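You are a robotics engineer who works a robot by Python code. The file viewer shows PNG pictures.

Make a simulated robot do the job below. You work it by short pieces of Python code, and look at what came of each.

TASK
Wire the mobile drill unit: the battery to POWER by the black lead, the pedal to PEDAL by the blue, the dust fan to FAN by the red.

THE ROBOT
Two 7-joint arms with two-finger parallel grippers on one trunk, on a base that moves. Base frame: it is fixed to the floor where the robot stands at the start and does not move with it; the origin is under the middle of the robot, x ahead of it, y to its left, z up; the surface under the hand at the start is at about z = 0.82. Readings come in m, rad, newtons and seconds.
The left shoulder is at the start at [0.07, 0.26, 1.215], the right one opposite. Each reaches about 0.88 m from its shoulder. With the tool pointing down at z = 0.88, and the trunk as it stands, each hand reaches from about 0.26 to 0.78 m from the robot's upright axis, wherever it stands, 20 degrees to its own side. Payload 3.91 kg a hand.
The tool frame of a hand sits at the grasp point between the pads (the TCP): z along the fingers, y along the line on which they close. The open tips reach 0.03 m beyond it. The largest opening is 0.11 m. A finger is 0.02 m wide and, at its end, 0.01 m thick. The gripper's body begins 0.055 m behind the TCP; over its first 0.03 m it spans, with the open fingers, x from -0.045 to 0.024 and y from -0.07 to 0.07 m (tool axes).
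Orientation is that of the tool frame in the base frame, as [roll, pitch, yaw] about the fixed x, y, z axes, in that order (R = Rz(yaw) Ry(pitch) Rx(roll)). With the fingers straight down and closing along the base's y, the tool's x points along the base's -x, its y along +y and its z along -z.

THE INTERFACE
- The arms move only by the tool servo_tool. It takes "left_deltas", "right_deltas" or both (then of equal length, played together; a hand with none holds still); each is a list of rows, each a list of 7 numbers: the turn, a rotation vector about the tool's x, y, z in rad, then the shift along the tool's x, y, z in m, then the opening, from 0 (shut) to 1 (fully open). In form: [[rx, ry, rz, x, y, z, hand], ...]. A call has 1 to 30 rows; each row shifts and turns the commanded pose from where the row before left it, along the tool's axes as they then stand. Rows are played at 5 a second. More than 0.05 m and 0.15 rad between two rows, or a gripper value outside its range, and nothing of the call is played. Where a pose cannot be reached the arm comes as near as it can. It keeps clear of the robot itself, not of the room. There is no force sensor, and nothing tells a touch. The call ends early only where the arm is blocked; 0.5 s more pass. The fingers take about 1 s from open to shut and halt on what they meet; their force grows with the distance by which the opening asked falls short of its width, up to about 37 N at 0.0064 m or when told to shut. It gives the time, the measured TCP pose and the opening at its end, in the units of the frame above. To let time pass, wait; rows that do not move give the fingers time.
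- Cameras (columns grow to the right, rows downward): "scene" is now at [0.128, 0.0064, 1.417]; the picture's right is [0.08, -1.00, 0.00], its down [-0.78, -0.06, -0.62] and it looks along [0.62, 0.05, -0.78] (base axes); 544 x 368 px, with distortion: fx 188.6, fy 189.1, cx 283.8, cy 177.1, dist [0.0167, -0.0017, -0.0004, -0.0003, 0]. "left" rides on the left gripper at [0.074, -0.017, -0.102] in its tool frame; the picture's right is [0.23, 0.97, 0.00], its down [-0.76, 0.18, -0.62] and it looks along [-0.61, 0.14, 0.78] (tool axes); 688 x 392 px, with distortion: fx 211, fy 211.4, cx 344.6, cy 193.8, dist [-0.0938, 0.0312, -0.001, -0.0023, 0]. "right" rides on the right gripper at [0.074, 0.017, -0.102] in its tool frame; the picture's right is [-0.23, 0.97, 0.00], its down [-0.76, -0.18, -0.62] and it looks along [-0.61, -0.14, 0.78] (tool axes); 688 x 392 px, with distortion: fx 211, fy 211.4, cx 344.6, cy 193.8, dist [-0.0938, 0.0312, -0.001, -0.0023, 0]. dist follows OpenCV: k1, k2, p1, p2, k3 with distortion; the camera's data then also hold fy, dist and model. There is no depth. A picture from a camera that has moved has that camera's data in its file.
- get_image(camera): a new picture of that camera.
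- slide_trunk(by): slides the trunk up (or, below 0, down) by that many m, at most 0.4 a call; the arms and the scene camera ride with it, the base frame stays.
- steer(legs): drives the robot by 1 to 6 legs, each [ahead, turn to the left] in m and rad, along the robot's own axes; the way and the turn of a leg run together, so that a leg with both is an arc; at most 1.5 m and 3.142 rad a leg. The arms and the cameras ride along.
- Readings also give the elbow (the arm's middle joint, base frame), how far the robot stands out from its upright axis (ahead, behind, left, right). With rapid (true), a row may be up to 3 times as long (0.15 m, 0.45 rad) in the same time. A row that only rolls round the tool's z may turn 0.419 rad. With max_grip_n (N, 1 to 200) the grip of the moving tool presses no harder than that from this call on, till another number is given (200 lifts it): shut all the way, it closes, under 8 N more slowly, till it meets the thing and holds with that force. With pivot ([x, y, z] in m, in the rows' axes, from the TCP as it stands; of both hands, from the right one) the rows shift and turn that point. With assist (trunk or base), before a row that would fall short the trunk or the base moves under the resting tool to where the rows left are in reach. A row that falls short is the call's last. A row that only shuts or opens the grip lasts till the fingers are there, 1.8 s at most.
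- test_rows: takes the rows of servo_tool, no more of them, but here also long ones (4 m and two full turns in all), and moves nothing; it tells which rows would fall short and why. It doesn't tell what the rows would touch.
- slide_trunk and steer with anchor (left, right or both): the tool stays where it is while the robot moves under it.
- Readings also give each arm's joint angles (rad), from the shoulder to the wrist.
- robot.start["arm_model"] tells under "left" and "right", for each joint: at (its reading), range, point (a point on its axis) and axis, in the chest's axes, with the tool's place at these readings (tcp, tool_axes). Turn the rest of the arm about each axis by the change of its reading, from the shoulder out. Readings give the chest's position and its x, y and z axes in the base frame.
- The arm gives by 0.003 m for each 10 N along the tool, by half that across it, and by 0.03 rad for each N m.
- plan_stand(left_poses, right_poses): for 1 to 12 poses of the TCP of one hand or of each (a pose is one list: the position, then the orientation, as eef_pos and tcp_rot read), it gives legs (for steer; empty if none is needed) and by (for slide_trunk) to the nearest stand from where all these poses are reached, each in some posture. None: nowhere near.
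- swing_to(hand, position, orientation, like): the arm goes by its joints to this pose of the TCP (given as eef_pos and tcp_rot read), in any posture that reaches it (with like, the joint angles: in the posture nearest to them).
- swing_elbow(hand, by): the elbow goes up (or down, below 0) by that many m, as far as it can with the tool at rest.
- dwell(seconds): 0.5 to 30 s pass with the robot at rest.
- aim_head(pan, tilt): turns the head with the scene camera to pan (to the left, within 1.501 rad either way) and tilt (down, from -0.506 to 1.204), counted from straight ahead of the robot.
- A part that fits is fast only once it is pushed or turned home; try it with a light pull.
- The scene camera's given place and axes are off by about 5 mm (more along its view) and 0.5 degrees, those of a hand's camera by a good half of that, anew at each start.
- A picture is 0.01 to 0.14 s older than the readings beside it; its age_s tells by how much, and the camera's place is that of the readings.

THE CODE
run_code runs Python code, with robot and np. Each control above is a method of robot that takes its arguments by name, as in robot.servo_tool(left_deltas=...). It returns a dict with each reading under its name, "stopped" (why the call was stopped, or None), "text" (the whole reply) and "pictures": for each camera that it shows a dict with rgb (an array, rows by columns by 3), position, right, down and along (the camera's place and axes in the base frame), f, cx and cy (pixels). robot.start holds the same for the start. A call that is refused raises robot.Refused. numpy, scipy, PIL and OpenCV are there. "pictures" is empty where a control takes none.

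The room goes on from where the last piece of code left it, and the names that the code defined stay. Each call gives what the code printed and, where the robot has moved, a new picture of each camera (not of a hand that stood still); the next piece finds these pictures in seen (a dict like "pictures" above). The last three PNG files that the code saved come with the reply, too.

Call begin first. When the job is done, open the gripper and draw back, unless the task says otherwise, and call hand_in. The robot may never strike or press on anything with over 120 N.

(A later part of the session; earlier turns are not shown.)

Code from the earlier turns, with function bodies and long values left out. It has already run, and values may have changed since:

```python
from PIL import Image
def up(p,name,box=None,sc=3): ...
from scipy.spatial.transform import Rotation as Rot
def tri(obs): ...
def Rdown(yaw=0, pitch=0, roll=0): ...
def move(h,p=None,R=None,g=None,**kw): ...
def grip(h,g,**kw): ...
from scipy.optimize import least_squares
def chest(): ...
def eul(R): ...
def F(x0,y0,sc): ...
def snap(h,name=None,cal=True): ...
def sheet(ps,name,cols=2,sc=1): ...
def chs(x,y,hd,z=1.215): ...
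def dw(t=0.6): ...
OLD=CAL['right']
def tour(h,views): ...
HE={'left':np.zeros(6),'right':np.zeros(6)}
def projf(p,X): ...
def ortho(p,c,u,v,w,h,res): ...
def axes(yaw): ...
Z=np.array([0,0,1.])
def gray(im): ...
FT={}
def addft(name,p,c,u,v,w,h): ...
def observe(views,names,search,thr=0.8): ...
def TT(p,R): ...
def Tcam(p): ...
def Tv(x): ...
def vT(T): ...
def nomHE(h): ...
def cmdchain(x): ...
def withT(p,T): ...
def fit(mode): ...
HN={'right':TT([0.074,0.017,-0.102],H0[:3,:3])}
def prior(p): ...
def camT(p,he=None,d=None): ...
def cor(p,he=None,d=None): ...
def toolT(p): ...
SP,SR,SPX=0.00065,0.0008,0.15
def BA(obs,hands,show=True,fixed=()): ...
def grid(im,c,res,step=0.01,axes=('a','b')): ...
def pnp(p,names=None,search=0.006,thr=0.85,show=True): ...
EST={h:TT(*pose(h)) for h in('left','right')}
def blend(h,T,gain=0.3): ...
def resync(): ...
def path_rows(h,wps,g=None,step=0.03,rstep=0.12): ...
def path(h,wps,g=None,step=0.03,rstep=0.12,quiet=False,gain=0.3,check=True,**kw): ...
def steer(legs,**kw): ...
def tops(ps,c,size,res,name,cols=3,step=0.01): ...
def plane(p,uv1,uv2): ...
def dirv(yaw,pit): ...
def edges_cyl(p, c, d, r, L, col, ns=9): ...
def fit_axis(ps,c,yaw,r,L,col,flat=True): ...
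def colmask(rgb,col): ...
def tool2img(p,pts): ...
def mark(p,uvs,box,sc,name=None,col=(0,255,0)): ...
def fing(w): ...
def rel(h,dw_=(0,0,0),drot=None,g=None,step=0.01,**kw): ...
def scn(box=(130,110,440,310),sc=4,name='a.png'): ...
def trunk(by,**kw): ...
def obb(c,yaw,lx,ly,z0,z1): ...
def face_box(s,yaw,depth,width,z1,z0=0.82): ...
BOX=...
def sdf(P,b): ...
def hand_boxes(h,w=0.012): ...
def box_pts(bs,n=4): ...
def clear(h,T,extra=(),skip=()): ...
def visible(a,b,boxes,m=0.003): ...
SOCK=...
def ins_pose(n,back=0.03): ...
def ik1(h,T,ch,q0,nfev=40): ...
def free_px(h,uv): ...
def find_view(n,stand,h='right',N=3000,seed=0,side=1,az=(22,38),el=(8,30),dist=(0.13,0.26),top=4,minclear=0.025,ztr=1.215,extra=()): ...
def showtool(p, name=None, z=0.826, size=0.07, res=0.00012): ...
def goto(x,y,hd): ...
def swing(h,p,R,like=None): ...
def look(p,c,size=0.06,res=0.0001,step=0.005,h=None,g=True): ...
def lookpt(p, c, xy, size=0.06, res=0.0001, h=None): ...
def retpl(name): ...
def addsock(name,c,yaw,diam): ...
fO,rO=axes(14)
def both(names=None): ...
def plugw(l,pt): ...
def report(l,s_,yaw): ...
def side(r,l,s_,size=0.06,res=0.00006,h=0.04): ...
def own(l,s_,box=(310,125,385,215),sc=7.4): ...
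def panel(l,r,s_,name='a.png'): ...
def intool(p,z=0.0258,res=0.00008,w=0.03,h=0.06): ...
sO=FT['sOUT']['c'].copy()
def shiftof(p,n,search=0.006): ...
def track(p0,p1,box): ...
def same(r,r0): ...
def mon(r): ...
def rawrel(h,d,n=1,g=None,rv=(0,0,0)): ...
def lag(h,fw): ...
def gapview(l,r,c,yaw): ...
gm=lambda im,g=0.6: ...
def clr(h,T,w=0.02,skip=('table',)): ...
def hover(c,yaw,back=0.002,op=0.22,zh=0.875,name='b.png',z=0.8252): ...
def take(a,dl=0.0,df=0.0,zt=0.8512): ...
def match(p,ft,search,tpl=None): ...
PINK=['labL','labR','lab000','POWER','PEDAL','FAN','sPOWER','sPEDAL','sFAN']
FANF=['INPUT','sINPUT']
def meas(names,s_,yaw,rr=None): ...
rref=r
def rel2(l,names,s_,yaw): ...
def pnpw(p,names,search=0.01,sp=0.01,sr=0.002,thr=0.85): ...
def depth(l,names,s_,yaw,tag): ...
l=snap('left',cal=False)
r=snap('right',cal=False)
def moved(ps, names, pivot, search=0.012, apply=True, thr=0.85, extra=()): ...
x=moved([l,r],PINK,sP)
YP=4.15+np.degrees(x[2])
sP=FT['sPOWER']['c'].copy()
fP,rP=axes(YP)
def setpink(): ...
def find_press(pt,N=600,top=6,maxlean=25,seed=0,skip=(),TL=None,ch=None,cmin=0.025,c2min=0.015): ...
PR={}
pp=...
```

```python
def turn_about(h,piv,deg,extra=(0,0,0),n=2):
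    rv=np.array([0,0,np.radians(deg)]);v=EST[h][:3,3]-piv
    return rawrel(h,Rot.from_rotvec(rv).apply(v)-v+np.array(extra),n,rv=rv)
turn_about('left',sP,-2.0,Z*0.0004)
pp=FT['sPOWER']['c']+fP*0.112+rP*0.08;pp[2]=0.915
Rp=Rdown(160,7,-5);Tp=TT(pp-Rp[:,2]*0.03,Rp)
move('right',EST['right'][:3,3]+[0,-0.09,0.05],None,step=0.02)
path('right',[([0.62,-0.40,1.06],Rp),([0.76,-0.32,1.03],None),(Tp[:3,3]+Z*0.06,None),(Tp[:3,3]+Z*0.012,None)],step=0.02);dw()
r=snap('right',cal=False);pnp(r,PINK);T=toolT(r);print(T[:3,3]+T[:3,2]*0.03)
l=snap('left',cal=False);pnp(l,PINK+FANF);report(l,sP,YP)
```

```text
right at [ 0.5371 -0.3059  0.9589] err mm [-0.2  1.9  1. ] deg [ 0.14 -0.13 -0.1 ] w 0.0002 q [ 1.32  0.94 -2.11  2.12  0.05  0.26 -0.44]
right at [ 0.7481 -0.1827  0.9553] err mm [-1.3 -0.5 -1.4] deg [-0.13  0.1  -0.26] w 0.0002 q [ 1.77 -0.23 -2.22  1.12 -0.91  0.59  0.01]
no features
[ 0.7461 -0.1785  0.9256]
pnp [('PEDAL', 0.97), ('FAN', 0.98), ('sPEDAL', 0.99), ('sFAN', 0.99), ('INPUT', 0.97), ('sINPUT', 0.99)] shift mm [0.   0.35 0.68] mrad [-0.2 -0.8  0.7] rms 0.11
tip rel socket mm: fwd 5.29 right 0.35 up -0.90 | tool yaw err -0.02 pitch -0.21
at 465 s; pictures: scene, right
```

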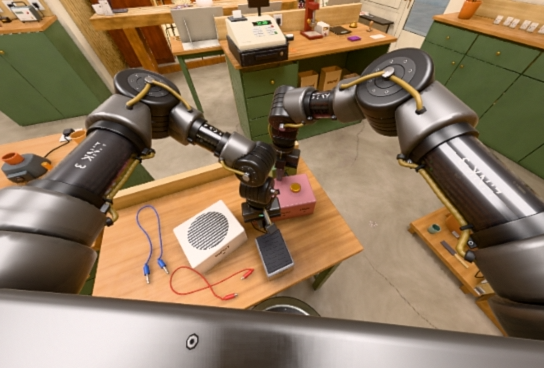

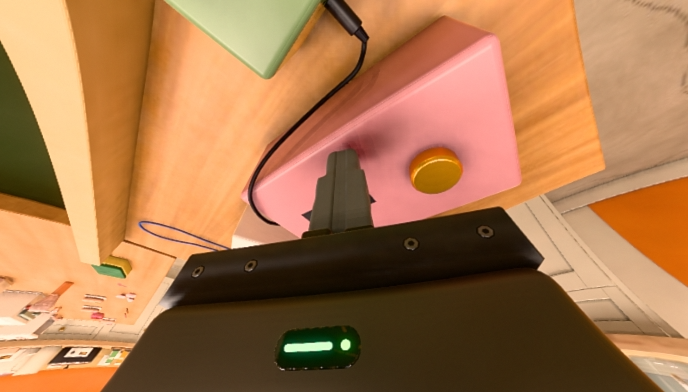

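```python
rawrel('right',-Z*0.017,8);dw();print('right lag',lag('right',-Z))
for d in (0.004,0.003,0.003,0.002):
    rawrel('left',fP*d,3);dw();l=snap('left',cal=False);e1=depth(l,PINK,sP,YP,'unit');e2=depth(l,FANF,sP,YP,'fan ');print('lag',lag('left',fP))
Image.fromarray(own(l,sP)).save('a.png')
```

```text
right lag 6.9
unit 4 tip rel socket mm: fwd 5.33 right 0.21 up -0.65 | tool yaw err -0.32 pitch -0.44
fan  2 tip rel socket mm: fwd 5.14 right 0.05 up -1.21 | tool yaw err -0.20 pitch -0.47
lag 4.3
unit 4 tip rel socket mm: fwd 6.15 right 0.41 up -1.02 | tool yaw err -0.11 pitch -0.65
fan  2 tip rel socket mm: fwd 6.78 right -0.31 up -1.13 | tool yaw err -0.22 pitch -0.66
lag 4.7
unit 4 tip rel socket mm: fwd 7.29 right 0.64 up -1.57 | tool yaw err 0.20 pitch -0.79
fan  2 tip rel socket mm: fwd 9.13 right -0.41 up -0.61 | tool yaw err -0.10 pitch -0.75
lag 5.4
unit 4 tip rel socket mm: fwd 8.44 right 0.90 up -2.07 | tool yaw err 0.42 pitch -0.82
fan  2 tip rel socket mm: fwd 11.24 right -1.15 up -1.05 | tool yaw err -0.03 pitch -0.77
lag 6.5
at 473 s; pictures: scene, right, left, a.png
```

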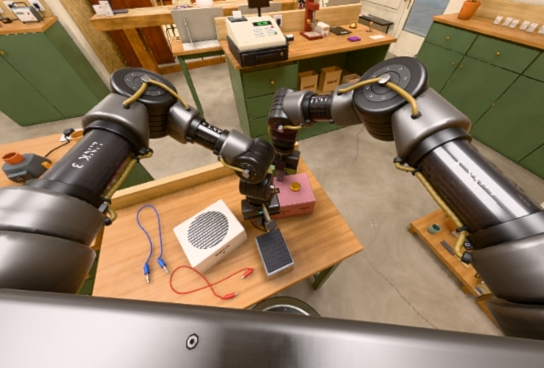

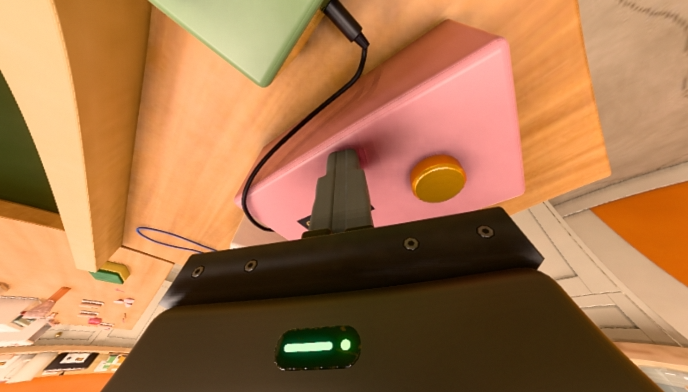

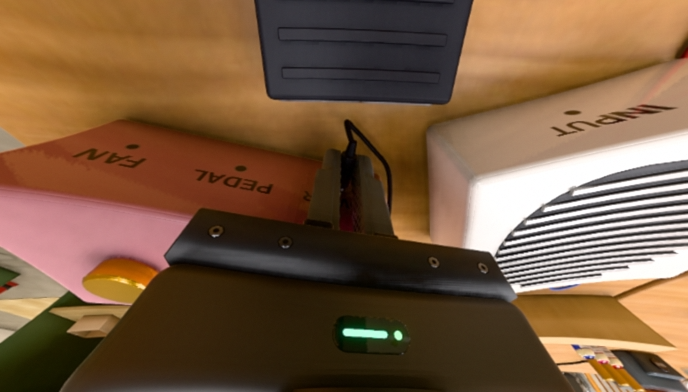

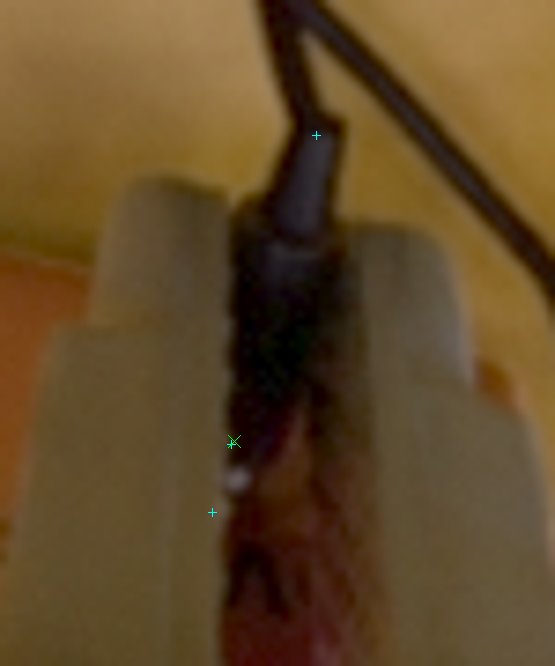

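```python
def truedepth(l,names,sname,yaw,refn,apply=False,others=()):
    if refn: pnp(l,refn,0.004,show=False)
    s0=FT[sname]['c'].copy();x=moved([l]+list(others),names,s0,apply=apply)
    return x,report(l,s0+[x[0],x[1],0],yaw+np.degrees(x[2]))
x,e=truedepth(l,PINK,'sPOWER',YP,FANF)
r=snap('right',cal=False);print(lag('right',-Z),lag('right',fP))
up(r,'a.png',(220,0,540,240),4)
```

```text
moved mm [4.99 0.84] deg -1.22 n 4 rms 0.15 ['PEDAL', 'FAN', 'sPEDAL', 'sFAN']
tip rel socket mm: fwd 6.19 right 0.13 up -0.48 | tool yaw err 1.18 pitch -0.76
6.9 -1.8
at 473 s; pictures: a.png
```

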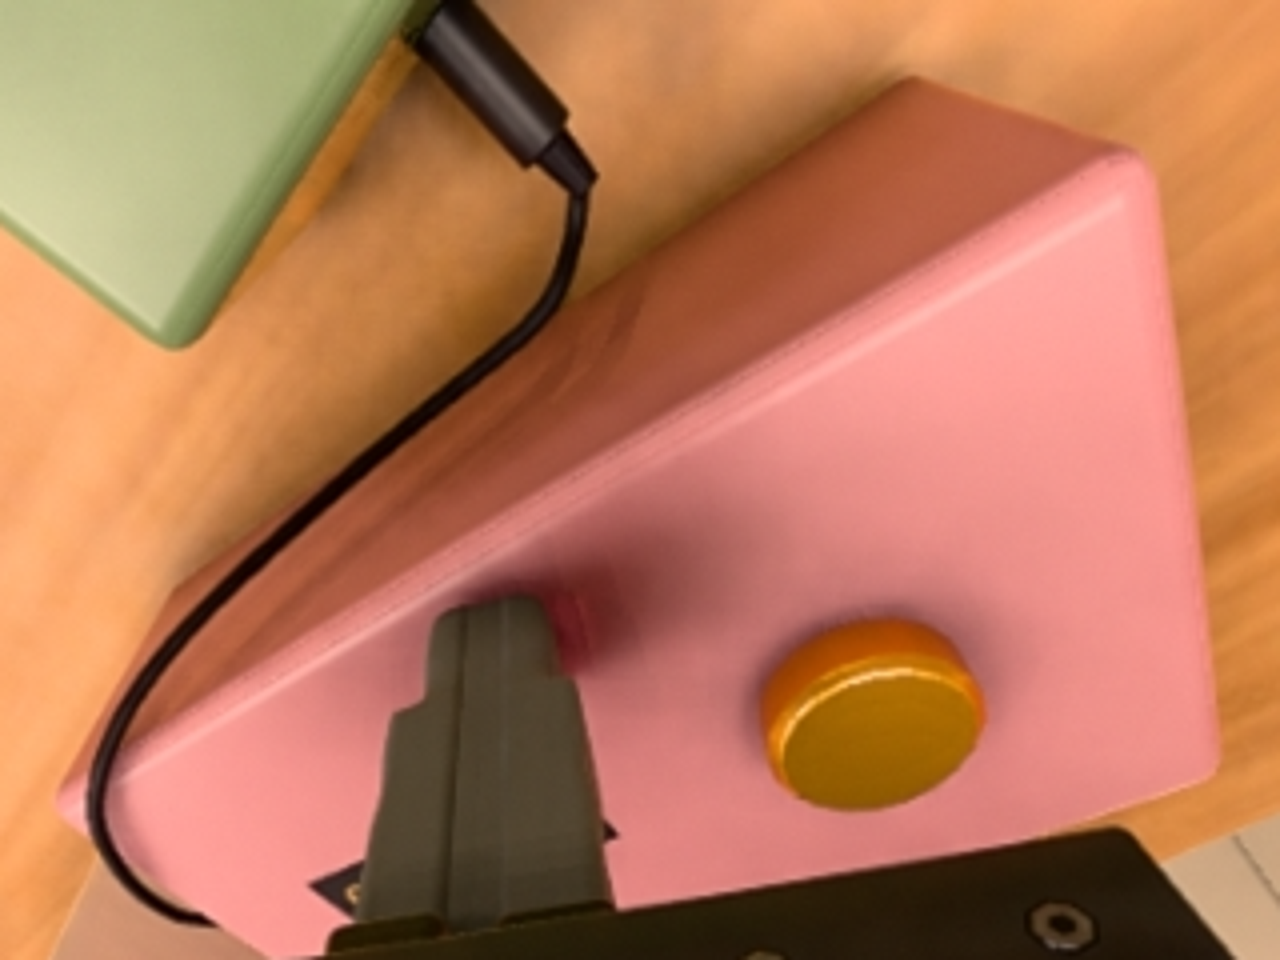

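```python
rawrel('left',-fP*0.005,3);dw();l=snap('left',cal=False)
x,e=truedepth(l,PINK,'sPOWER',YP,FANF,apply=True);YP+=np.degrees(x[2]);sP=FT['sPOWER']['c'].copy();fP,rP=axes(YP);setpink()
T=toolT(l);ye=np.degrees(np.arctan2(-T[1,0],-T[0,0]))-YP;print('yaw err',ye,'EST-meas',(EST['left'][:3,3]-T[:3,3])*1e3)
turn_about('left',sP,-ye-0.3)
rawrel('right',-Z*0.009,4);rawrel('right',-fP*0.002,2);dw();print('right lag',lag('right',-Z),lag('right',fP))
for d in (0.005,0.002,0.002):
    rawrel('left',fP*d,3);dw();l=snap('left',cal=False);x,e=truedepth(l,PINK,'sPOWER',YP,FANF);print('lag',lag('left',fP))
    if e[0]>0.0088: break
Image.fromarray(own(l,sP)).save('a.png')
```

```text
moved mm [4.38 0.28] deg -0.95 n 4 rms 0.09 ['PEDAL', 'FAN', 'sPEDAL', 'sFAN']
tip rel socket mm: fwd 6.23 right 0.20 up -0.49 | tool yaw err 0.94 pitch -0.02
yaw err 0.9397682903422999 EST-meas [ 1.2421 -1.554   0.0692]
right lag 15.8 -3.6
moved mm [-0.24 -0.39] deg 0.11 n 4 rms 0.06 ['PEDAL', 'FAN', 'sPEDAL', 'sFAN']
tip rel socket mm: fwd 6.04 right 0.16 up -0.54 | tool yaw err -0.50 pitch -0.76
lag 7.3
moved mm [-0.39 -0.09] deg 0.17 n 4 rms 0.04 ['PEDAL', 'FAN', 'sPEDAL', 'sFAN']
tip rel socket mm: fwd 6.88 right 0.38 up -0.75 | tool yaw err -0.53 pitch -0.82
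lag 8.7
moved mm [-0.07 -0.51] deg 0.11 n 4 rms 0.06 ['PEDAL', 'FAN', 'sPEDAL', 'sFAN']
tip rel socket mm: fwd 9.53 right 0.12 up -0.40 | tool yaw err -0.51 pitch -0.68
lag 6.1
at 481 s; pictures: scene, a.png
```

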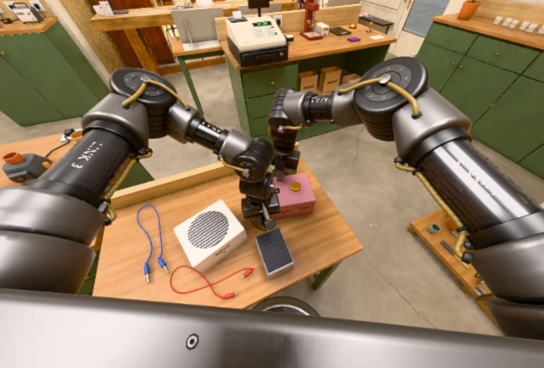

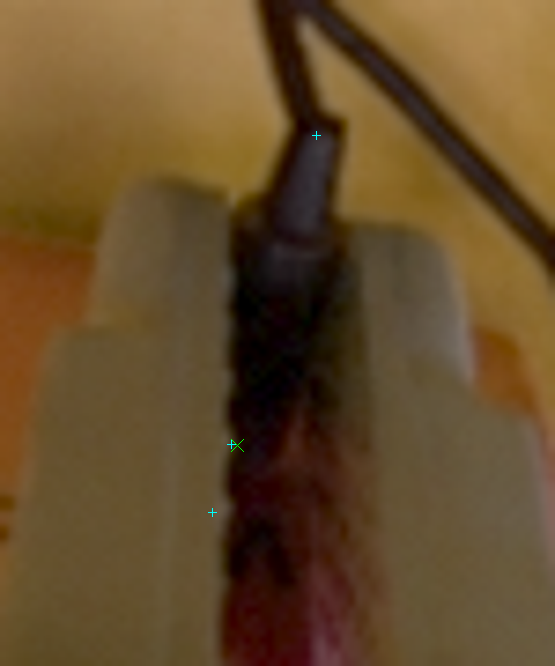

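```python
for d in (0.002,-0.0075,-0.003,0.003):
    rawrel('left',fP*d,3);dw();l=snap('left',cal=False);x,e=truedepth(l,PINK,'sPOWER',YP,FANF);print('lag',lag('left',fP))
grip('left',0.2);dw()
rawrel('right',Z*0.017+fP*0.002,6);rawrel('right',Z*0.05,3);resync()
rel('left',Z*0.025-fP*0.003,step=0.006);rel('left',Z*0.045,step=0.015);grip('left',0.6);dw()
l=snap('left',cal=False);up(l,'a.png',(200,40,500,220),4.5)
```

```text
moved mm [-0.84  0.89] deg 0.27 n 4 rms 0.14 ['PEDAL', 'FAN', 'sPEDAL', 'sFAN']
tip rel socket mm: fwd 11.39 right 0.70 up -1.15 | tool yaw err -0.64 pitch -0.79
lag 7.2
moved mm [-0.41 -0.21] deg 0.08 n 4 rms 0.05 ['PEDAL', 'FAN', 'sPEDAL', 'sFAN']
tip rel socket mm: fwd 10.80 right 0.24 up -0.56 | tool yaw err -0.35 pitch 0.10
lag 0.1
moved mm [-1.36 -1.21] deg 0.51 n 4 rms 0.03 ['PEDAL', 'FAN', 'sPEDAL', 'sFAN']
tip rel socket mm: fwd 10.74 right 0.29 up -0.41 | tool yaw err -0.85 pitch 0.49
lag -2.0
moved mm [-1.35 -0.86] deg 0.54 n 4 rms 0.02 ['PEDAL', 'FAN', 'sPEDAL', 'sFAN']
tip rel socket mm: fwd 10.73 right 0.29 up -0.49 | tool yaw err -0.89 pitch 0.06
lag 0.9
width 0.0217
left at [ 0.6182 -0.1067  0.9088] err mm [-2.5 -2.2 -1.5] deg [-0.06  0.23  0.  ] w 0.0217 q [ 1.68  0.18 -2.05  2.04 -1.11 -0.1  -2.64]
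left at [ 0.619  -0.1053  0.955 ] err mm [-1.5 -0.6 -0.2] deg [-0.17  0.09 -0.  ] w 0.0217 q [ 1.77  0.2  -1.99  2.1  -1.15 -0.02 -2.59]
width 0.0656
at 496 s; pictures: scene, right, left, a.png
```

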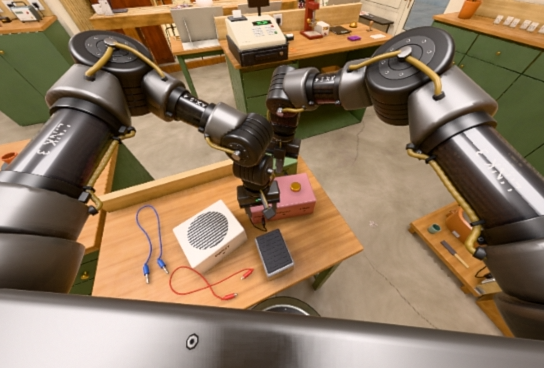

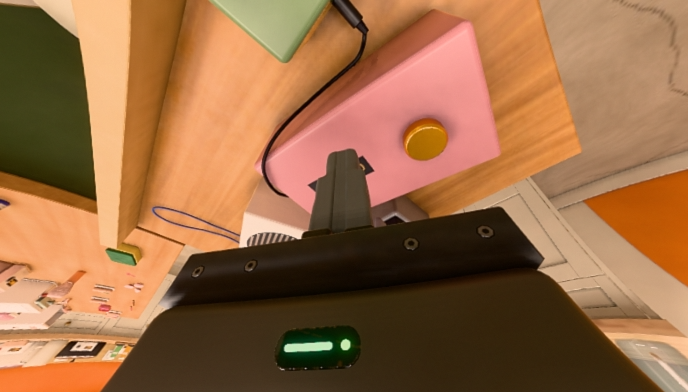

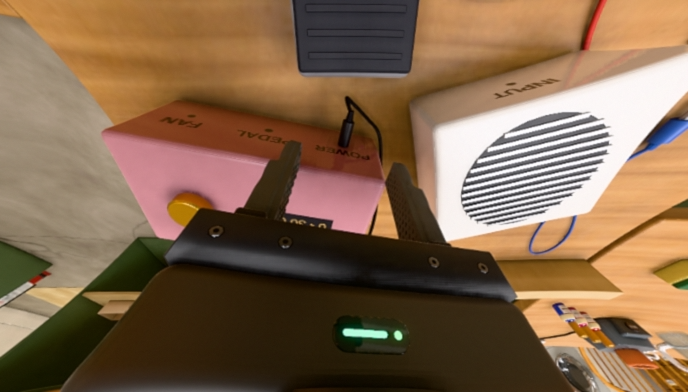

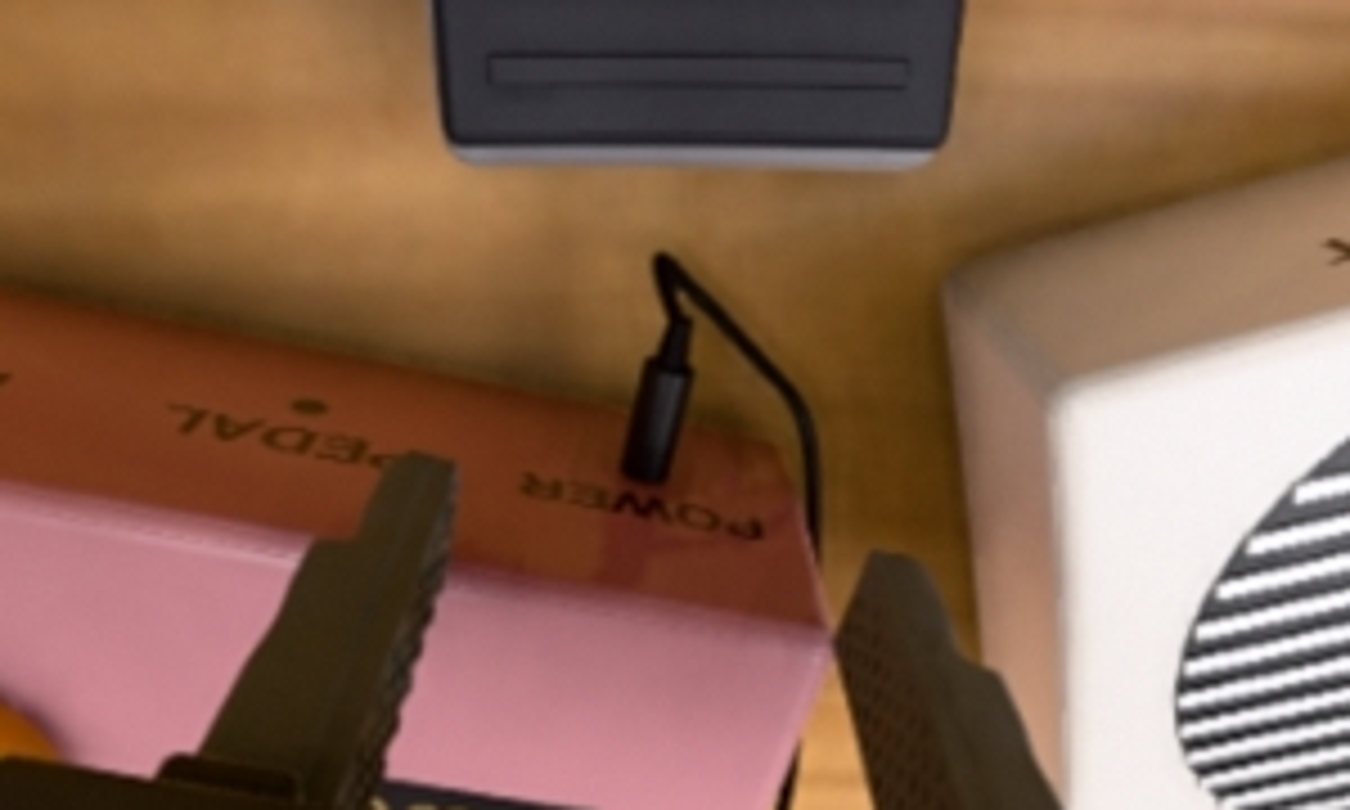

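```python
def cam_pose(h,campos,R):
    T=TT([0,0,0],R)@HN[h]@Tv(HE[h]);return np.array(campos)-T[:3,3]
def seatview(p,s_,yaw,size=0.07,res=0.0001):
    f_,r_=axes(yaw);return gm(ortho(p,s_-f_*0.018,r_,-f_,size*0.7,size,res),0.7)
move('left',[0.58,-0.03,1.02],Rdown(40))
sO2=sO+fO*0.0082
R_=Rdown(104);move('right',cam_pose('right',sO2-fO*0.004+rO*0.04+Z*0.225,R_),R_);dw();r=snap('right',cal=False)
A=seatview(r,sO2,14)
move('right',[0.68,-0.38,1.05],Rdown(100))
R_=Rdown(YP+90);move('left',cam_pose('left',sP-fP*0.006+rP*0.035+Z*0.21,R_),R_);dw();l=snap('left',cal=False)
B=seatview(l,sP,YP)
sheet([grid(A,0,0.0001,0.005),grid(B,0,0.0001,0.005)],'a.png')
```

```text
left at [ 0.5782 -0.0311  1.0186] err mm [-1.8 -1.1 -1.4] deg [ 0.   -0.15  0.03] w 0.0656 q [ 1.92  0.36 -1.93  2.46 -1.18  0.04 -1.71]
Traceback (most recent call last):
  File "code82", line 8, in <module>
    R_=Rdown(104);move('right',cam_pose('right',sO2-fO*0.004+rO*0.04+Z*0.225,R_),R_);dw();r=snap('right',cal=False)
                  ~~~~^^^^^^^^^^^^^^^^^^^^^^^^^^^^^^^^^^^^^^^^^^^^^^^^^^^^^^^^^^^^^^
  File "code3", line 45, in move
    def move(h,p=None,R=None,g=None,**kw): return path(h,[(p,R)],g,**kw)
                                                  ~~~~^^^^^^^^^^^^^^^^^^
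  File "code17", line 19, in path
    if 'fall short' in t: raise RuntimeError(t)
                          ^^^^^^^^^^^^^^^^^^^^^
RuntimeError: right hand would fall short: row 7, 8, 9 (row 7: joint 2 at its end (1 is at the shoulder); short by 0.007 m and 0.07 rad; no clear posture reaches the last pose from here; it does with the base 0.1 m ahead and 0.0 to the left; it does with the tool turned by [0.07, -0.262, 0.0] rad about the base axes; with assist the robot looks for a place from which the rows are in reach)
at 498 s; pictures: scene, left
```

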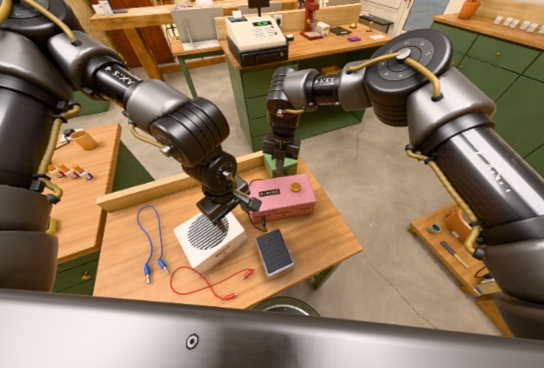

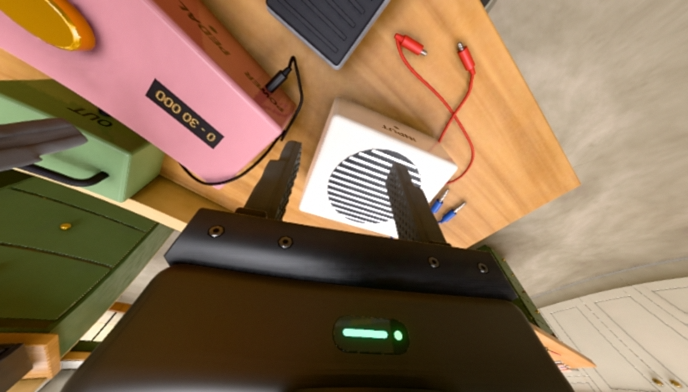

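```python
R_=Rdown(104,25);pv=cam_pose('right',sO2-fO*0.008+rO*0.13+Z*0.19,R_);print(pv,clr('right',TT(pv,R_),0.0))
path('right',[([0.77,-0.25,1.02],Rdown(130,10)),(pv,R_)],step=0.02);dw();r=snap('right',cal=False)
A=seatview(r,sO2,14)
move('right',[0.68,-0.40,1.05],Rdown(100))
R_=Rdown(YP+90);pv=cam_pose('left',sP-fP*0.006+rP*0.035+Z*0.21,R_);print(pv,clr('left',TT(pv,R_),0.066))
move('left',pv,R_);dw();l=snap('left',cal=False)
B=seatview(l,sP,YP)
sheet([grid(A,0,0.0001,0.005),grid(B,0,0.0001,0.005)],'a.png')
```

```text
[ 0.8416 -0.2336  0.9889] {'handle': 24.7}
right at [ 0.8428 -0.2336  0.9864] err mm [ 1.2 -0.  -2.5] deg [-0.09  0.28  0.45] w 0.0002 q [ 1.59 -0.3  -2.48  0.36 -0.75  1.24  0.7 ]
right at [ 0.6803 -0.4013  1.0486] err mm [ 0.3 -1.3 -1.4] deg [0.29 0.02 0.02] w 0.0002 q [ 1.92  0.38 -1.97  1.71 -1.26  0.28  0.89]
[ 0.6101 -0.0609  0.9658] {'pink': 20.8, 'fan': 31.7}
left at [ 0.6104 -0.0599  0.9657] err mm [ 0.3  1.  -0.1] deg [ 0.39  0.39 -0.02] w 0.0656 q [ 1.79  0.3  -2.    2.24 -1.16 -0.04 -0.99]
at 506 s; pictures: scene, right, left, a.png
```

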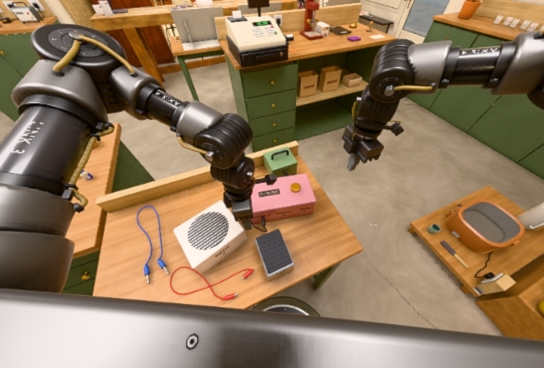

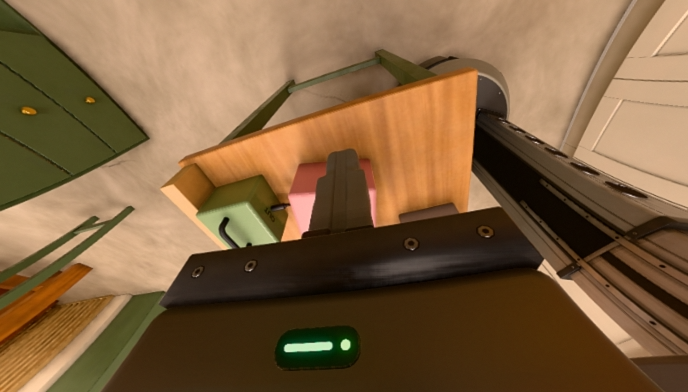

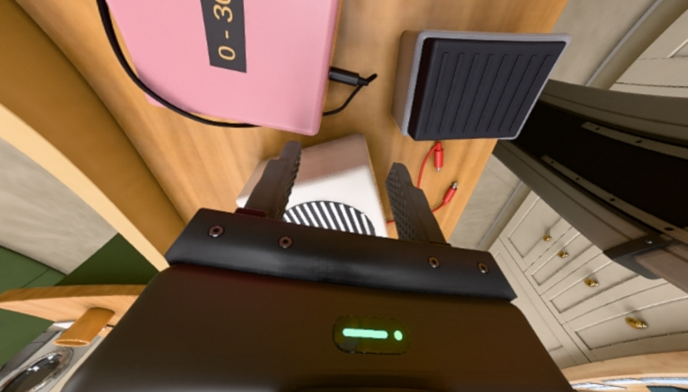

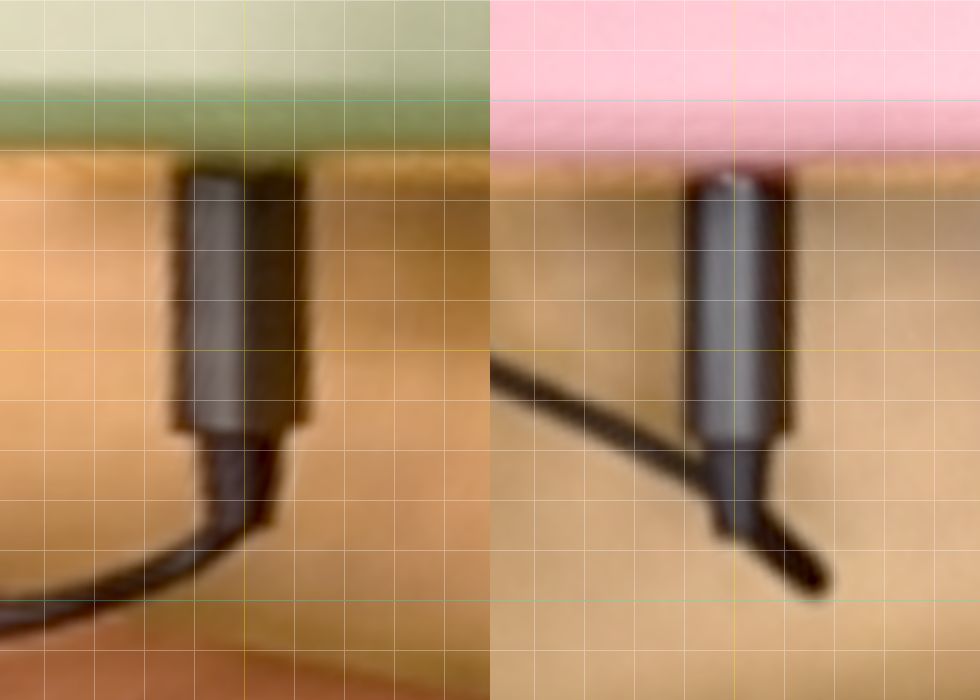

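```python
def ikb(h,T,ch,js=(2,0,-2)):
    sg=1
    return max((ik1(h,T,ch,[1.7,0.2,-2.05,1.6,-1.1,0.1,j],25) for j in js),key=lambda z:z[0])
fL,rL=axes(14.5);sL=np.array([0.457,-0.139,0.85])
TLs=[TT(sL-fL*b+Z*0.025,Rdown(14.5)) for b in(0.055,0.012)]
def straddle(yaw,pitch,along=0.09,z=0.845):
    R=Rdown(yaw,pitch);p=sL+fL*along;p[2]=z;return TT(p-R[:,2]*0.03,R)
TR=straddle(194.5,18)
ob=[(TLs[1]@T,hh) for T,hh in hand_boxes('left')];W=box_pts(hand_boxes('right',0.1),7)@TR[:3,:3].T+TR[:3,3]
print('hand clearance',min(sdf(W,b).min() for b in ob),clr('right',TR,0.105,skip=('table','pedal')))
for st in [(0,0,-15),(0,0,-8),(0.05,0,-10),(0.05,-0.05,-10),(0.05,-0.05,0),(0.08,-0.05,-5),(0.05,-0.1,0),(0.05,-0.1,5),(0.1,-0.1,0),(0.08,-0.08,5),(0.0,-0.1,0)]:
    ch=chs(*st,z=1.26);o=[ik1('left',T,ch,[1.7,0.1,-2.1,1.8,-1.1,0,-2.2]) for T in TLs]+[ik1('right',TR,ch,[1.7,0,-2.1,1.3,-1.1,0.4,-0.6])]
    print(st,[round(m,2) for m,q in o],np.round(o[0][1],2),np.round(o[2][1],2))
```

```text
hand clearance 0.030228845956885464 {'pink': 6.9, 'fan': 13.8}
(0, 0, -15) [np.float64(0.22), np.float64(0.27), -1] [ 1.58 -0.18 -2.06  1.58 -1.08  0.01 -2.43] [ 1.59 -0.4  -2.54  0.8  -0.94  0.85 -0.73]
(0, 0, -8) [np.float64(0.09), np.float64(0.12), np.float64(0.0)] [ 1.57 -0.32 -2.04  1.44 -1.1   0.06 -2.55] [ 1.53 -0.35 -2.57  0.69 -1.08  0.91 -0.83]
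(0.05, 0, -10) [np.float64(0.09), np.float64(0.15), np.float64(0.16)] [ 1.56 -0.31 -2.02  1.61 -1.13 -0.03 -2.37] [ 1.57 -0.24 -2.28  1.   -1.17  0.6  -0.75]
(0.05, -0.05, -10) [np.float64(0.2), np.float64(0.26), np.float64(0.02)] [ 1.58 -0.2  -2.04  1.79 -1.11 -0.1  -2.31] [ 1.56 -0.38 -2.35  0.87 -1.14  0.71 -0.71]
(0.05, -0.05, 0) [np.float64(0.04), np.float64(0.09), np.float64(0.32)] [ 1.55 -0.36 -2.01  1.62 -1.14 -0.04 -2.49] [ 1.59 -0.07 -2.2   1.21 -1.14  0.5  -0.54]
(0.08, -0.05, -5) [np.float64(0.09), np.float64(0.16), np.float64(0.24)] [ 1.55 -0.31 -2.01  1.78 -1.14 -0.1  -2.3 ] [ 1.58 -0.16 -2.18  1.24 -1.15  0.48 -0.51]
(0.05, -0.1, 0) [np.float64(0.16), np.float64(0.21), np.float64(0.19)] [ 1.57 -0.24 -2.04  1.79 -1.11 -0.1  -2.45] [ 1.57 -0.21 -2.22  1.06 -1.15  0.57 -0.53]
(0.05, -0.1, 5) [np.float64(0.08), np.float64(0.12), np.float64(0.33)] [ 1.56 -0.32 -2.02  1.71 -1.13 -0.07 -2.53] [ 1.58 -0.06 -2.18  1.22 -1.13  0.49 -0.44]
(0.1, -0.1, 0) [np.float64(0.1), np.float64(0.17), np.float64(0.27)] [ 1.55 -0.3  -2.02  1.91 -1.15 -0.16 -2.28] [ 1.58 -0.13 -2.13  1.34 -1.13  0.43 -0.35]
(0.08, -0.08, 5) [np.float64(0.02), np.float64(0.06), np.float64(0.35)] [ 1.54 -0.39 -2.    1.72 -1.16 -0.09 -2.45] [ 1.59  0.03 -2.14  1.43 -1.11  0.39 -0.34]
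(0.0, -0.1, 0) [np.float64(0.18), np.float64(0.21), np.float64(0.04)] [ 1.59 -0.22 -2.06  1.64 -1.08 -0.01 -2.61] [ 1.55 -0.35 -2.53  0.74 -1.02  0.9  -0.61]
at 506 s; pictures: none, as the robot has not moved
```

```python
move('left',[0.63,0.0,1.06],Rdown(80))
move('right',[0.70,-0.45,1.06],Rdown(60))
goto(0.05,-0.10,0)
grip('right',0.7)
KV=[]
for p_,R_ in [([0.52,-0.24,1.0],Rdown(60,20)),([0.47,-0.20,0.96],Rdown(55,30)),([0.48,-0.24,0.93],Rdown(75,35))]:
    try: move('right',p_,R_);dw();KV.append(snap('right'))
    except RuntimeError as e: print(str(e)[:200])
move('right',[0.52,-0.36,1.03],Rdown(70,10))
for p_,R_ in [([0.47,-0.06,0.99],Rdown(10,10)),([0.44,-0.11,0.94],Rdown(12,20)),([0.43,-0.08,0.93],Rdown(-12,25))]:
    try: move('left',p_,R_);dw();KV.append(snap('left'))
    except RuntimeError as e: print(str(e)[:200])
sheet(KV,'a.png')
sheet([grid(ortho(p,sL,rL,-Z,0.11,0.09,0.00025),0,0.00025) for p in KV],'b.png',3)
```

```text
left at [ 0.6293 -0.0003  1.06  ] err mm [-0.7 -0.3  0. ] deg [-0.34  0.03  0.02] w 0.0656 q [ 2.04  0.53 -1.94  2.36 -1.2   0.2  -1.27]
right at [ 0.701  -0.4513  1.0585] err mm [ 1.  -1.3 -1.5] deg [ 0.24 -0.04  0.08] w 0.0002 q [ 1.96  0.4  -2.08  1.58 -1.22  0.36  1.42]
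[[0, 0.24396885858194883], [-0.14770030467131745, 0]]
base [0.0507, -0.0979, -0.013]
width 0.0767
right at [ 0.5228 -0.2408  0.9986] err mm [ 2.8 -0.8 -1.4] deg [-0.05 -0.07  0.28] w 0.0767 q [ 1.77  0.57 -1.91  2.14 -0.97 -0.15  2.03]
right at [ 0.4693 -0.199   0.9595] err mm [-0.7  1.  -0.5] deg [-0.06  0.08 -0.29] w 0.0767 q [ 1.59  0.54 -1.94  2.32 -0.86 -0.56  2.18]
right at [ 0.4819 -0.2394  0.9307] err mm [1.9 0.6 0.7] deg [0.04 0.12 0.06] w 0.0767 q [ 1.44  0.79 -1.89  2.17 -0.64 -0.26  1.42]
right at [ 0.5207 -0.3608  1.03  ] err mm [ 0.7 -0.8  0. ] deg [ 0.27 -0.   -0.22] w 0.0767 q [ 1.89  0.79 -1.95  2.09 -1.15  0.11  1.64]
left at [ 0.4711 -0.0601  0.9898] err mm [ 1.1 -0.1 -0.2] deg [-0.17  0.12  0.09] w 0.0656 q [ 1.86 -0.   -1.98  2.07 -1.18 -0.08 -2.5 ]
left at [ 0.4415 -0.1108  0.9397] err mm [ 1.5 -0.8 -0.3] deg [-0.02 -0.06 -0.12] w 0.0656 q [ 1.76 -0.3  -2.06  2.01 -1.28 -0.27 -2.2 ]
left at [ 0.4303 -0.0811  0.9292] err mm [ 0.3 -1.1 -0.8] deg [ 0.19 -0.02  0.02] w 0.0656 q [ 1.74 -0.24 -2.15  2.22 -1.24 -0.57 -2.47]
at 528 s; pictures: scene, right, left, a.png, b.png
```

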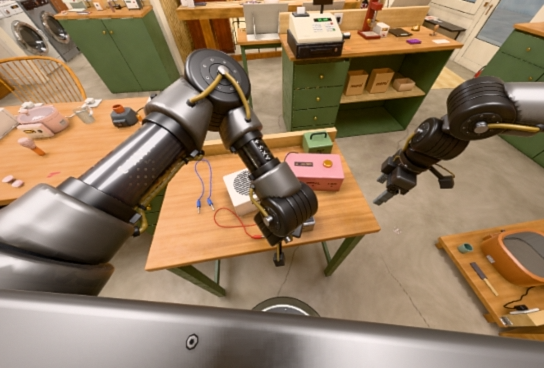

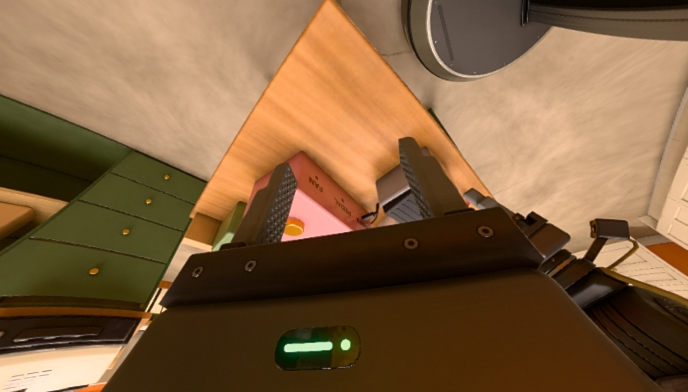

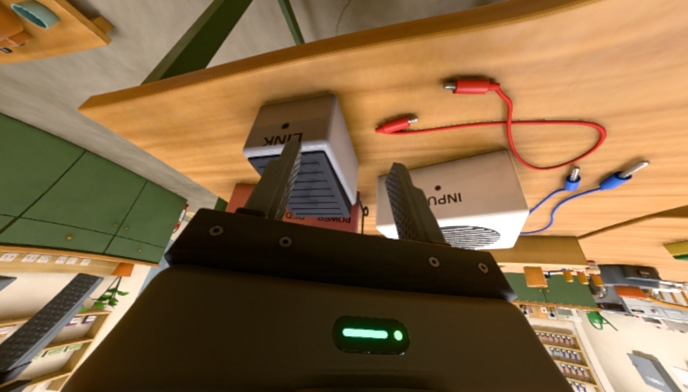

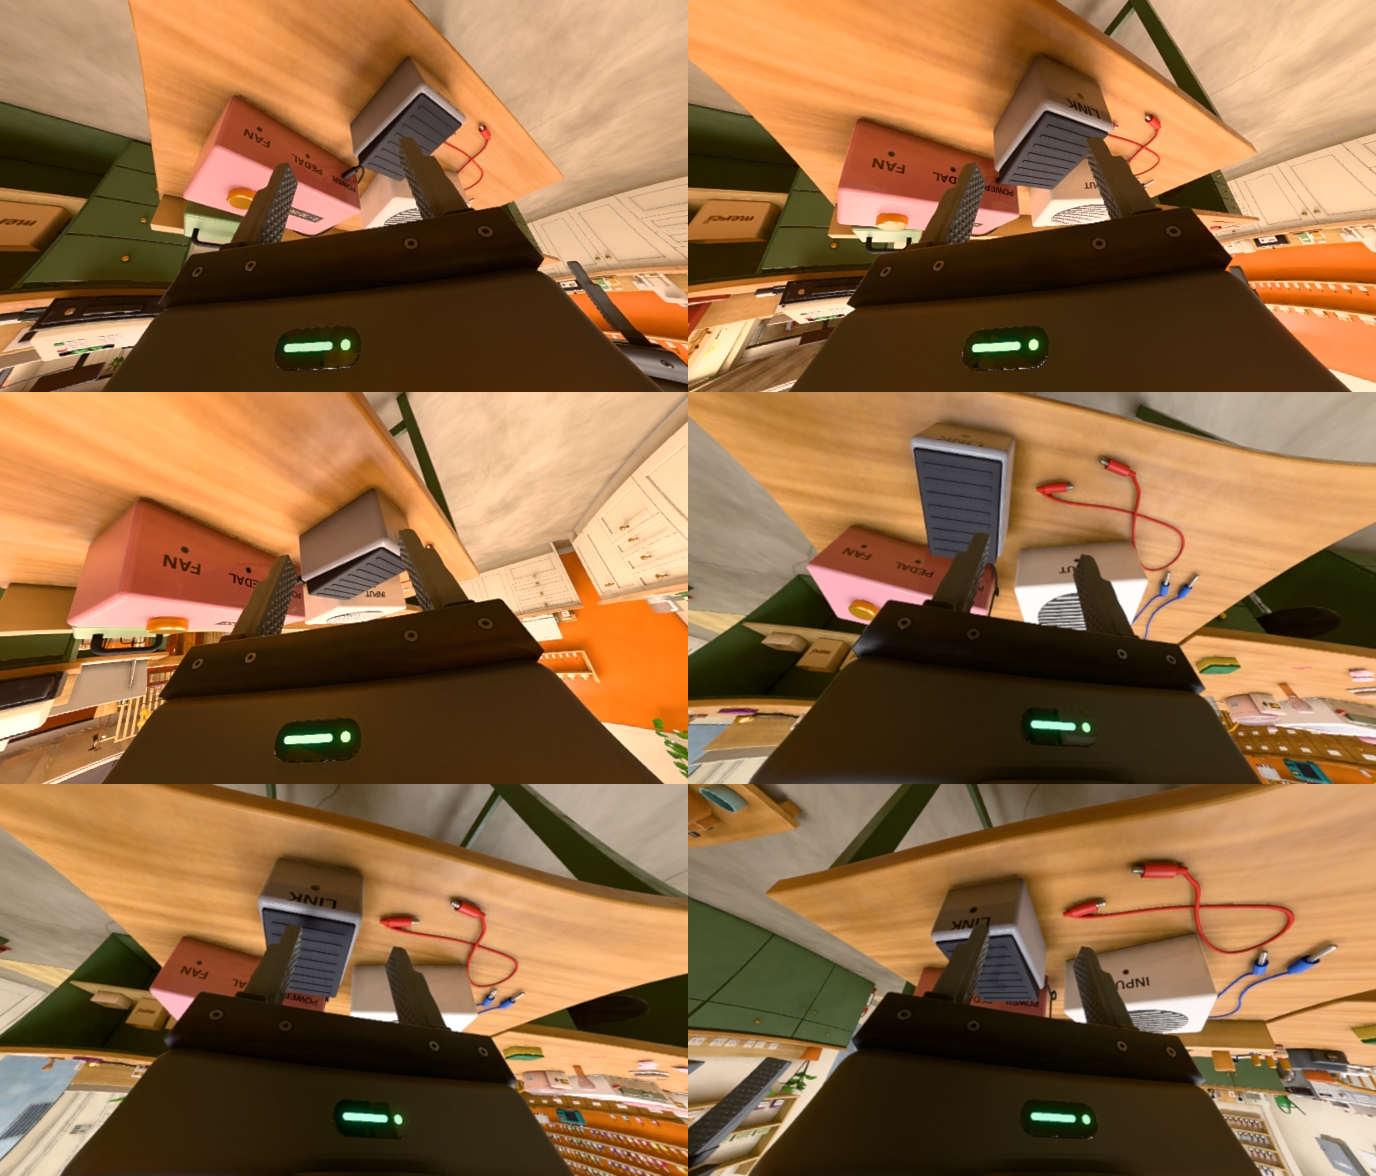

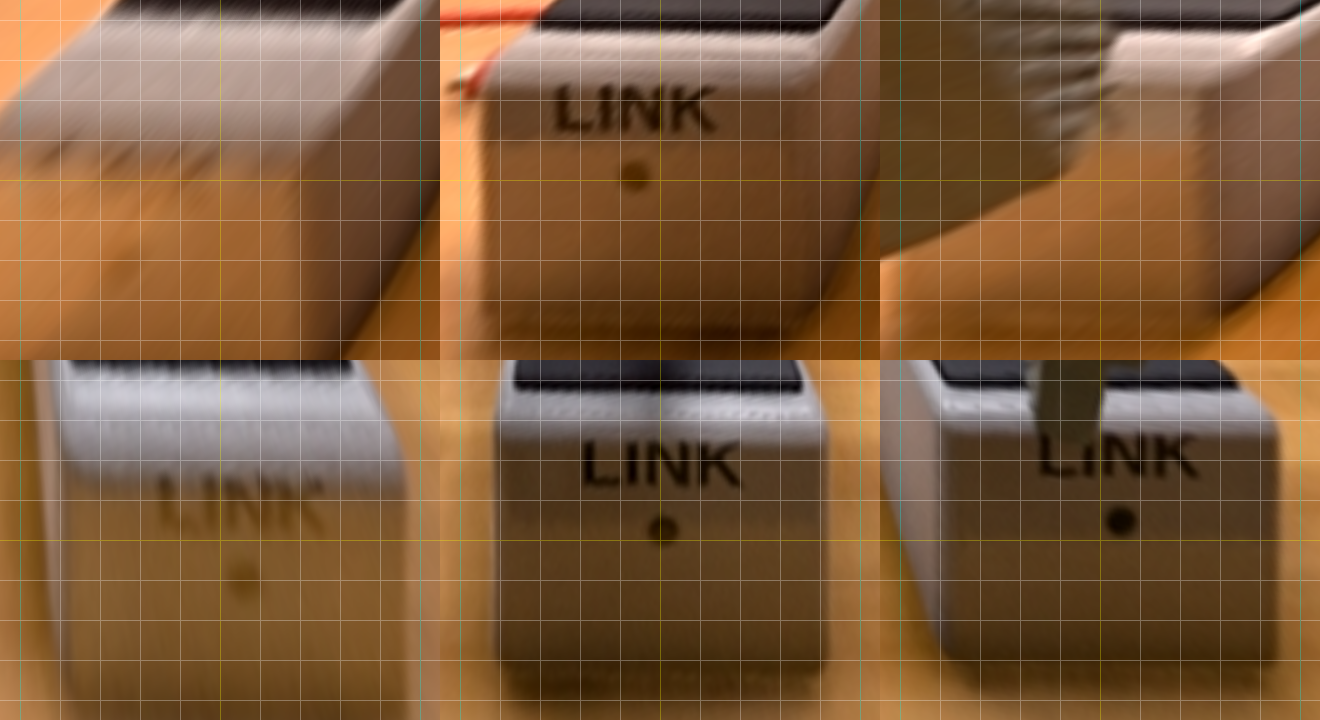

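```python
def opx(p,c,u,v,xy,w,h,res): return projf(cor(p),np.array(c)+u*(xy[0]-(round(w/res)-1)/2)*res+v*(xy[1]-(round(h/res)-1)/2)*res)[0]
X0,e=tri([(cor(KV[i]),opx(KV[i],sL,rL,-Z,xy,0.11,0.09,0.00025)) for i,xy in[(1,(195,176)),(4,(223,170)),(5,(241,161)),(3,(243,220))]]);print(X0,e)
addsock('sLINK',X0,14.5,0.0075);addft('LINK',KV[4],X0+Z*0.016,rL,-Z,0.046,0.016)
for p in KV: pnp(p,FANF,show=False)
x=moved(KV,PINK,sP,search=0.005);YP+=np.degrees(x[2]);setpink();print(YP)
for it in range(2):
    obs=observe(KV+[OLD[4]],['sLINK','LINK']+FANF,0.004,0.85)+observe(KV,PINK,0.003,0.88);obs,r_=BA(obs,[],it==1,fixed=FANF+PINK)
sL=FT['sLINK']['c'].copy()
ims=[grid(ortho(p,sL+fL*0.055+Z*0.023,rL,-fL,0.12,0.15,0.0003),0,0.0003) for p in(KV[3],OLD[3],l)]
sheet(ims,'a.png',3)
```

```text
[ 0.4521 -0.1409  0.8598] [array([0.2, 0.5]), array([-0.7,  0.1]), array([ 0.6, -0.7]), array([-0.3, -0.2])]
no features
no features
no features
no features
no features
moved mm [-1.55 -0.85] deg 0.46 n 18 rms 0.28 ['labL', 'PEDAL', 'FAN', 'sPEDAL', 'sFAN', 'FAN', 'sPEDAL', 'sFAN', 'PEDAL', 'FAN', 'sPEDAL', 'sFAN', 'PEDAL', 'FAN', 'sPEDAL', 'sFAN', 'FAN', 'sFAN']
1.7898282305002216
n 29 rms px 0.0731027554807855 view mm 0.3252426243493398 mrad 0.16608682414656242
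sLINK [ 0.452  -0.1407  0.8597] 5 [0.25 0.15 0.28]
LINK [ 0.4528 -0.1413  0.8757] 5 [0.25 0.15 0.26]
at 528 s; pictures: a.png
```

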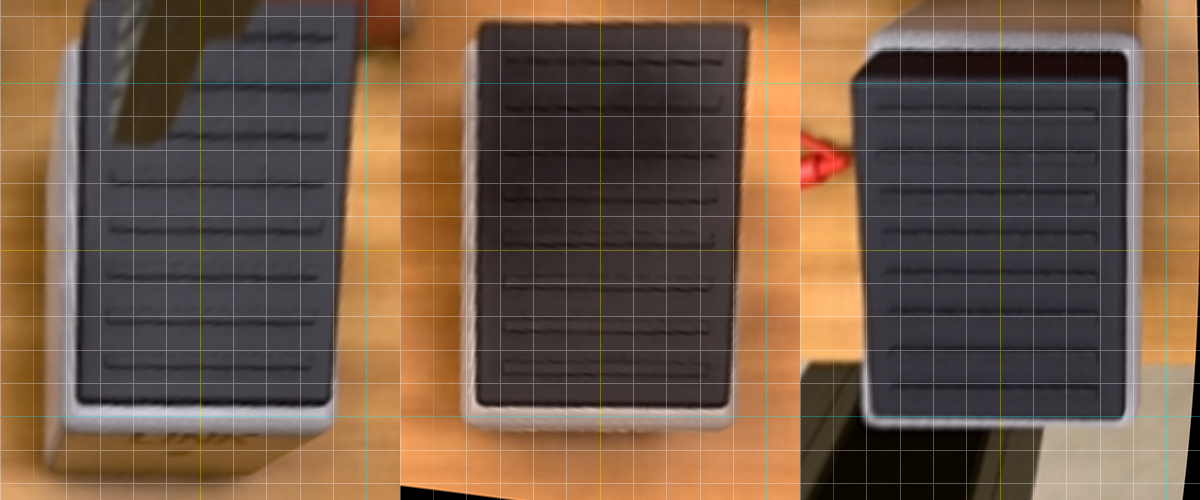

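```python
YL=13.9;fL,rL=axes(YL);SOCK['LINK']=(sL.copy(),YL);BOX['pedal']=face_box(sL,YL,0.12,0.083,0.90)
move('left',[0.44,0.02,1.0],Rdown(30,0))
BV=[]
for p_,R_ in [([0.52,0.24,0.96],Rdown(90,0)),([0.52,0.24,0.94],Rdown(140,0)),([0.52,0.23,0.94],Rdown(200,0)),([0.53,0.22,0.95],Rdown(260,0))]:
    move('left',p_,R_,rstep=0.14);dw();BV.append(snap('left',cal=False))
tops(BV,[0.53,0.235,0.8268],0.13,0.00025,'a.png',2);sheet(BV,'b.png')
```

```text
left at [0.4411 0.0226 1.0001] err mm [1.1 2.6 0.1] deg [ 0.03 -0.12  0.11] w 0.0656 q [ 1.89  0.25 -2.01  2.25 -1.11  0.03 -2.24]
left at [0.5216 0.2413 0.9605] err mm [1.6 1.3 0.5] deg [ 0.06 -0.26  0.16] w 0.0656 q [ 1.84  0.82 -2.14  1.98 -1.15  0.02 -2.01]
left at [0.5199 0.2411 0.9397] err mm [-0.1  1.1 -0.3] deg [0.1  0.07 0.24] w 0.0656 q [ 1.74  0.82 -2.09  1.96 -1.17 -0.03 -1.16]
left at [0.5191 0.2297 0.9396] err mm [-0.9 -0.3 -0.4] deg [-0.01  0.12  0.11] w 0.0656 q [ 1.7   0.81 -2.    1.96 -1.23 -0.04 -0.09]
left at [0.5295 0.22   0.9502] err mm [-0.5  0.   0.2] deg [-0.06 -0.02 -0.24] w 0.0656 q [ 1.73  0.78 -2.01  1.94 -1.23 -0.01  0.96]
at 541 s; pictures: scene, left, a.png, b.png
```

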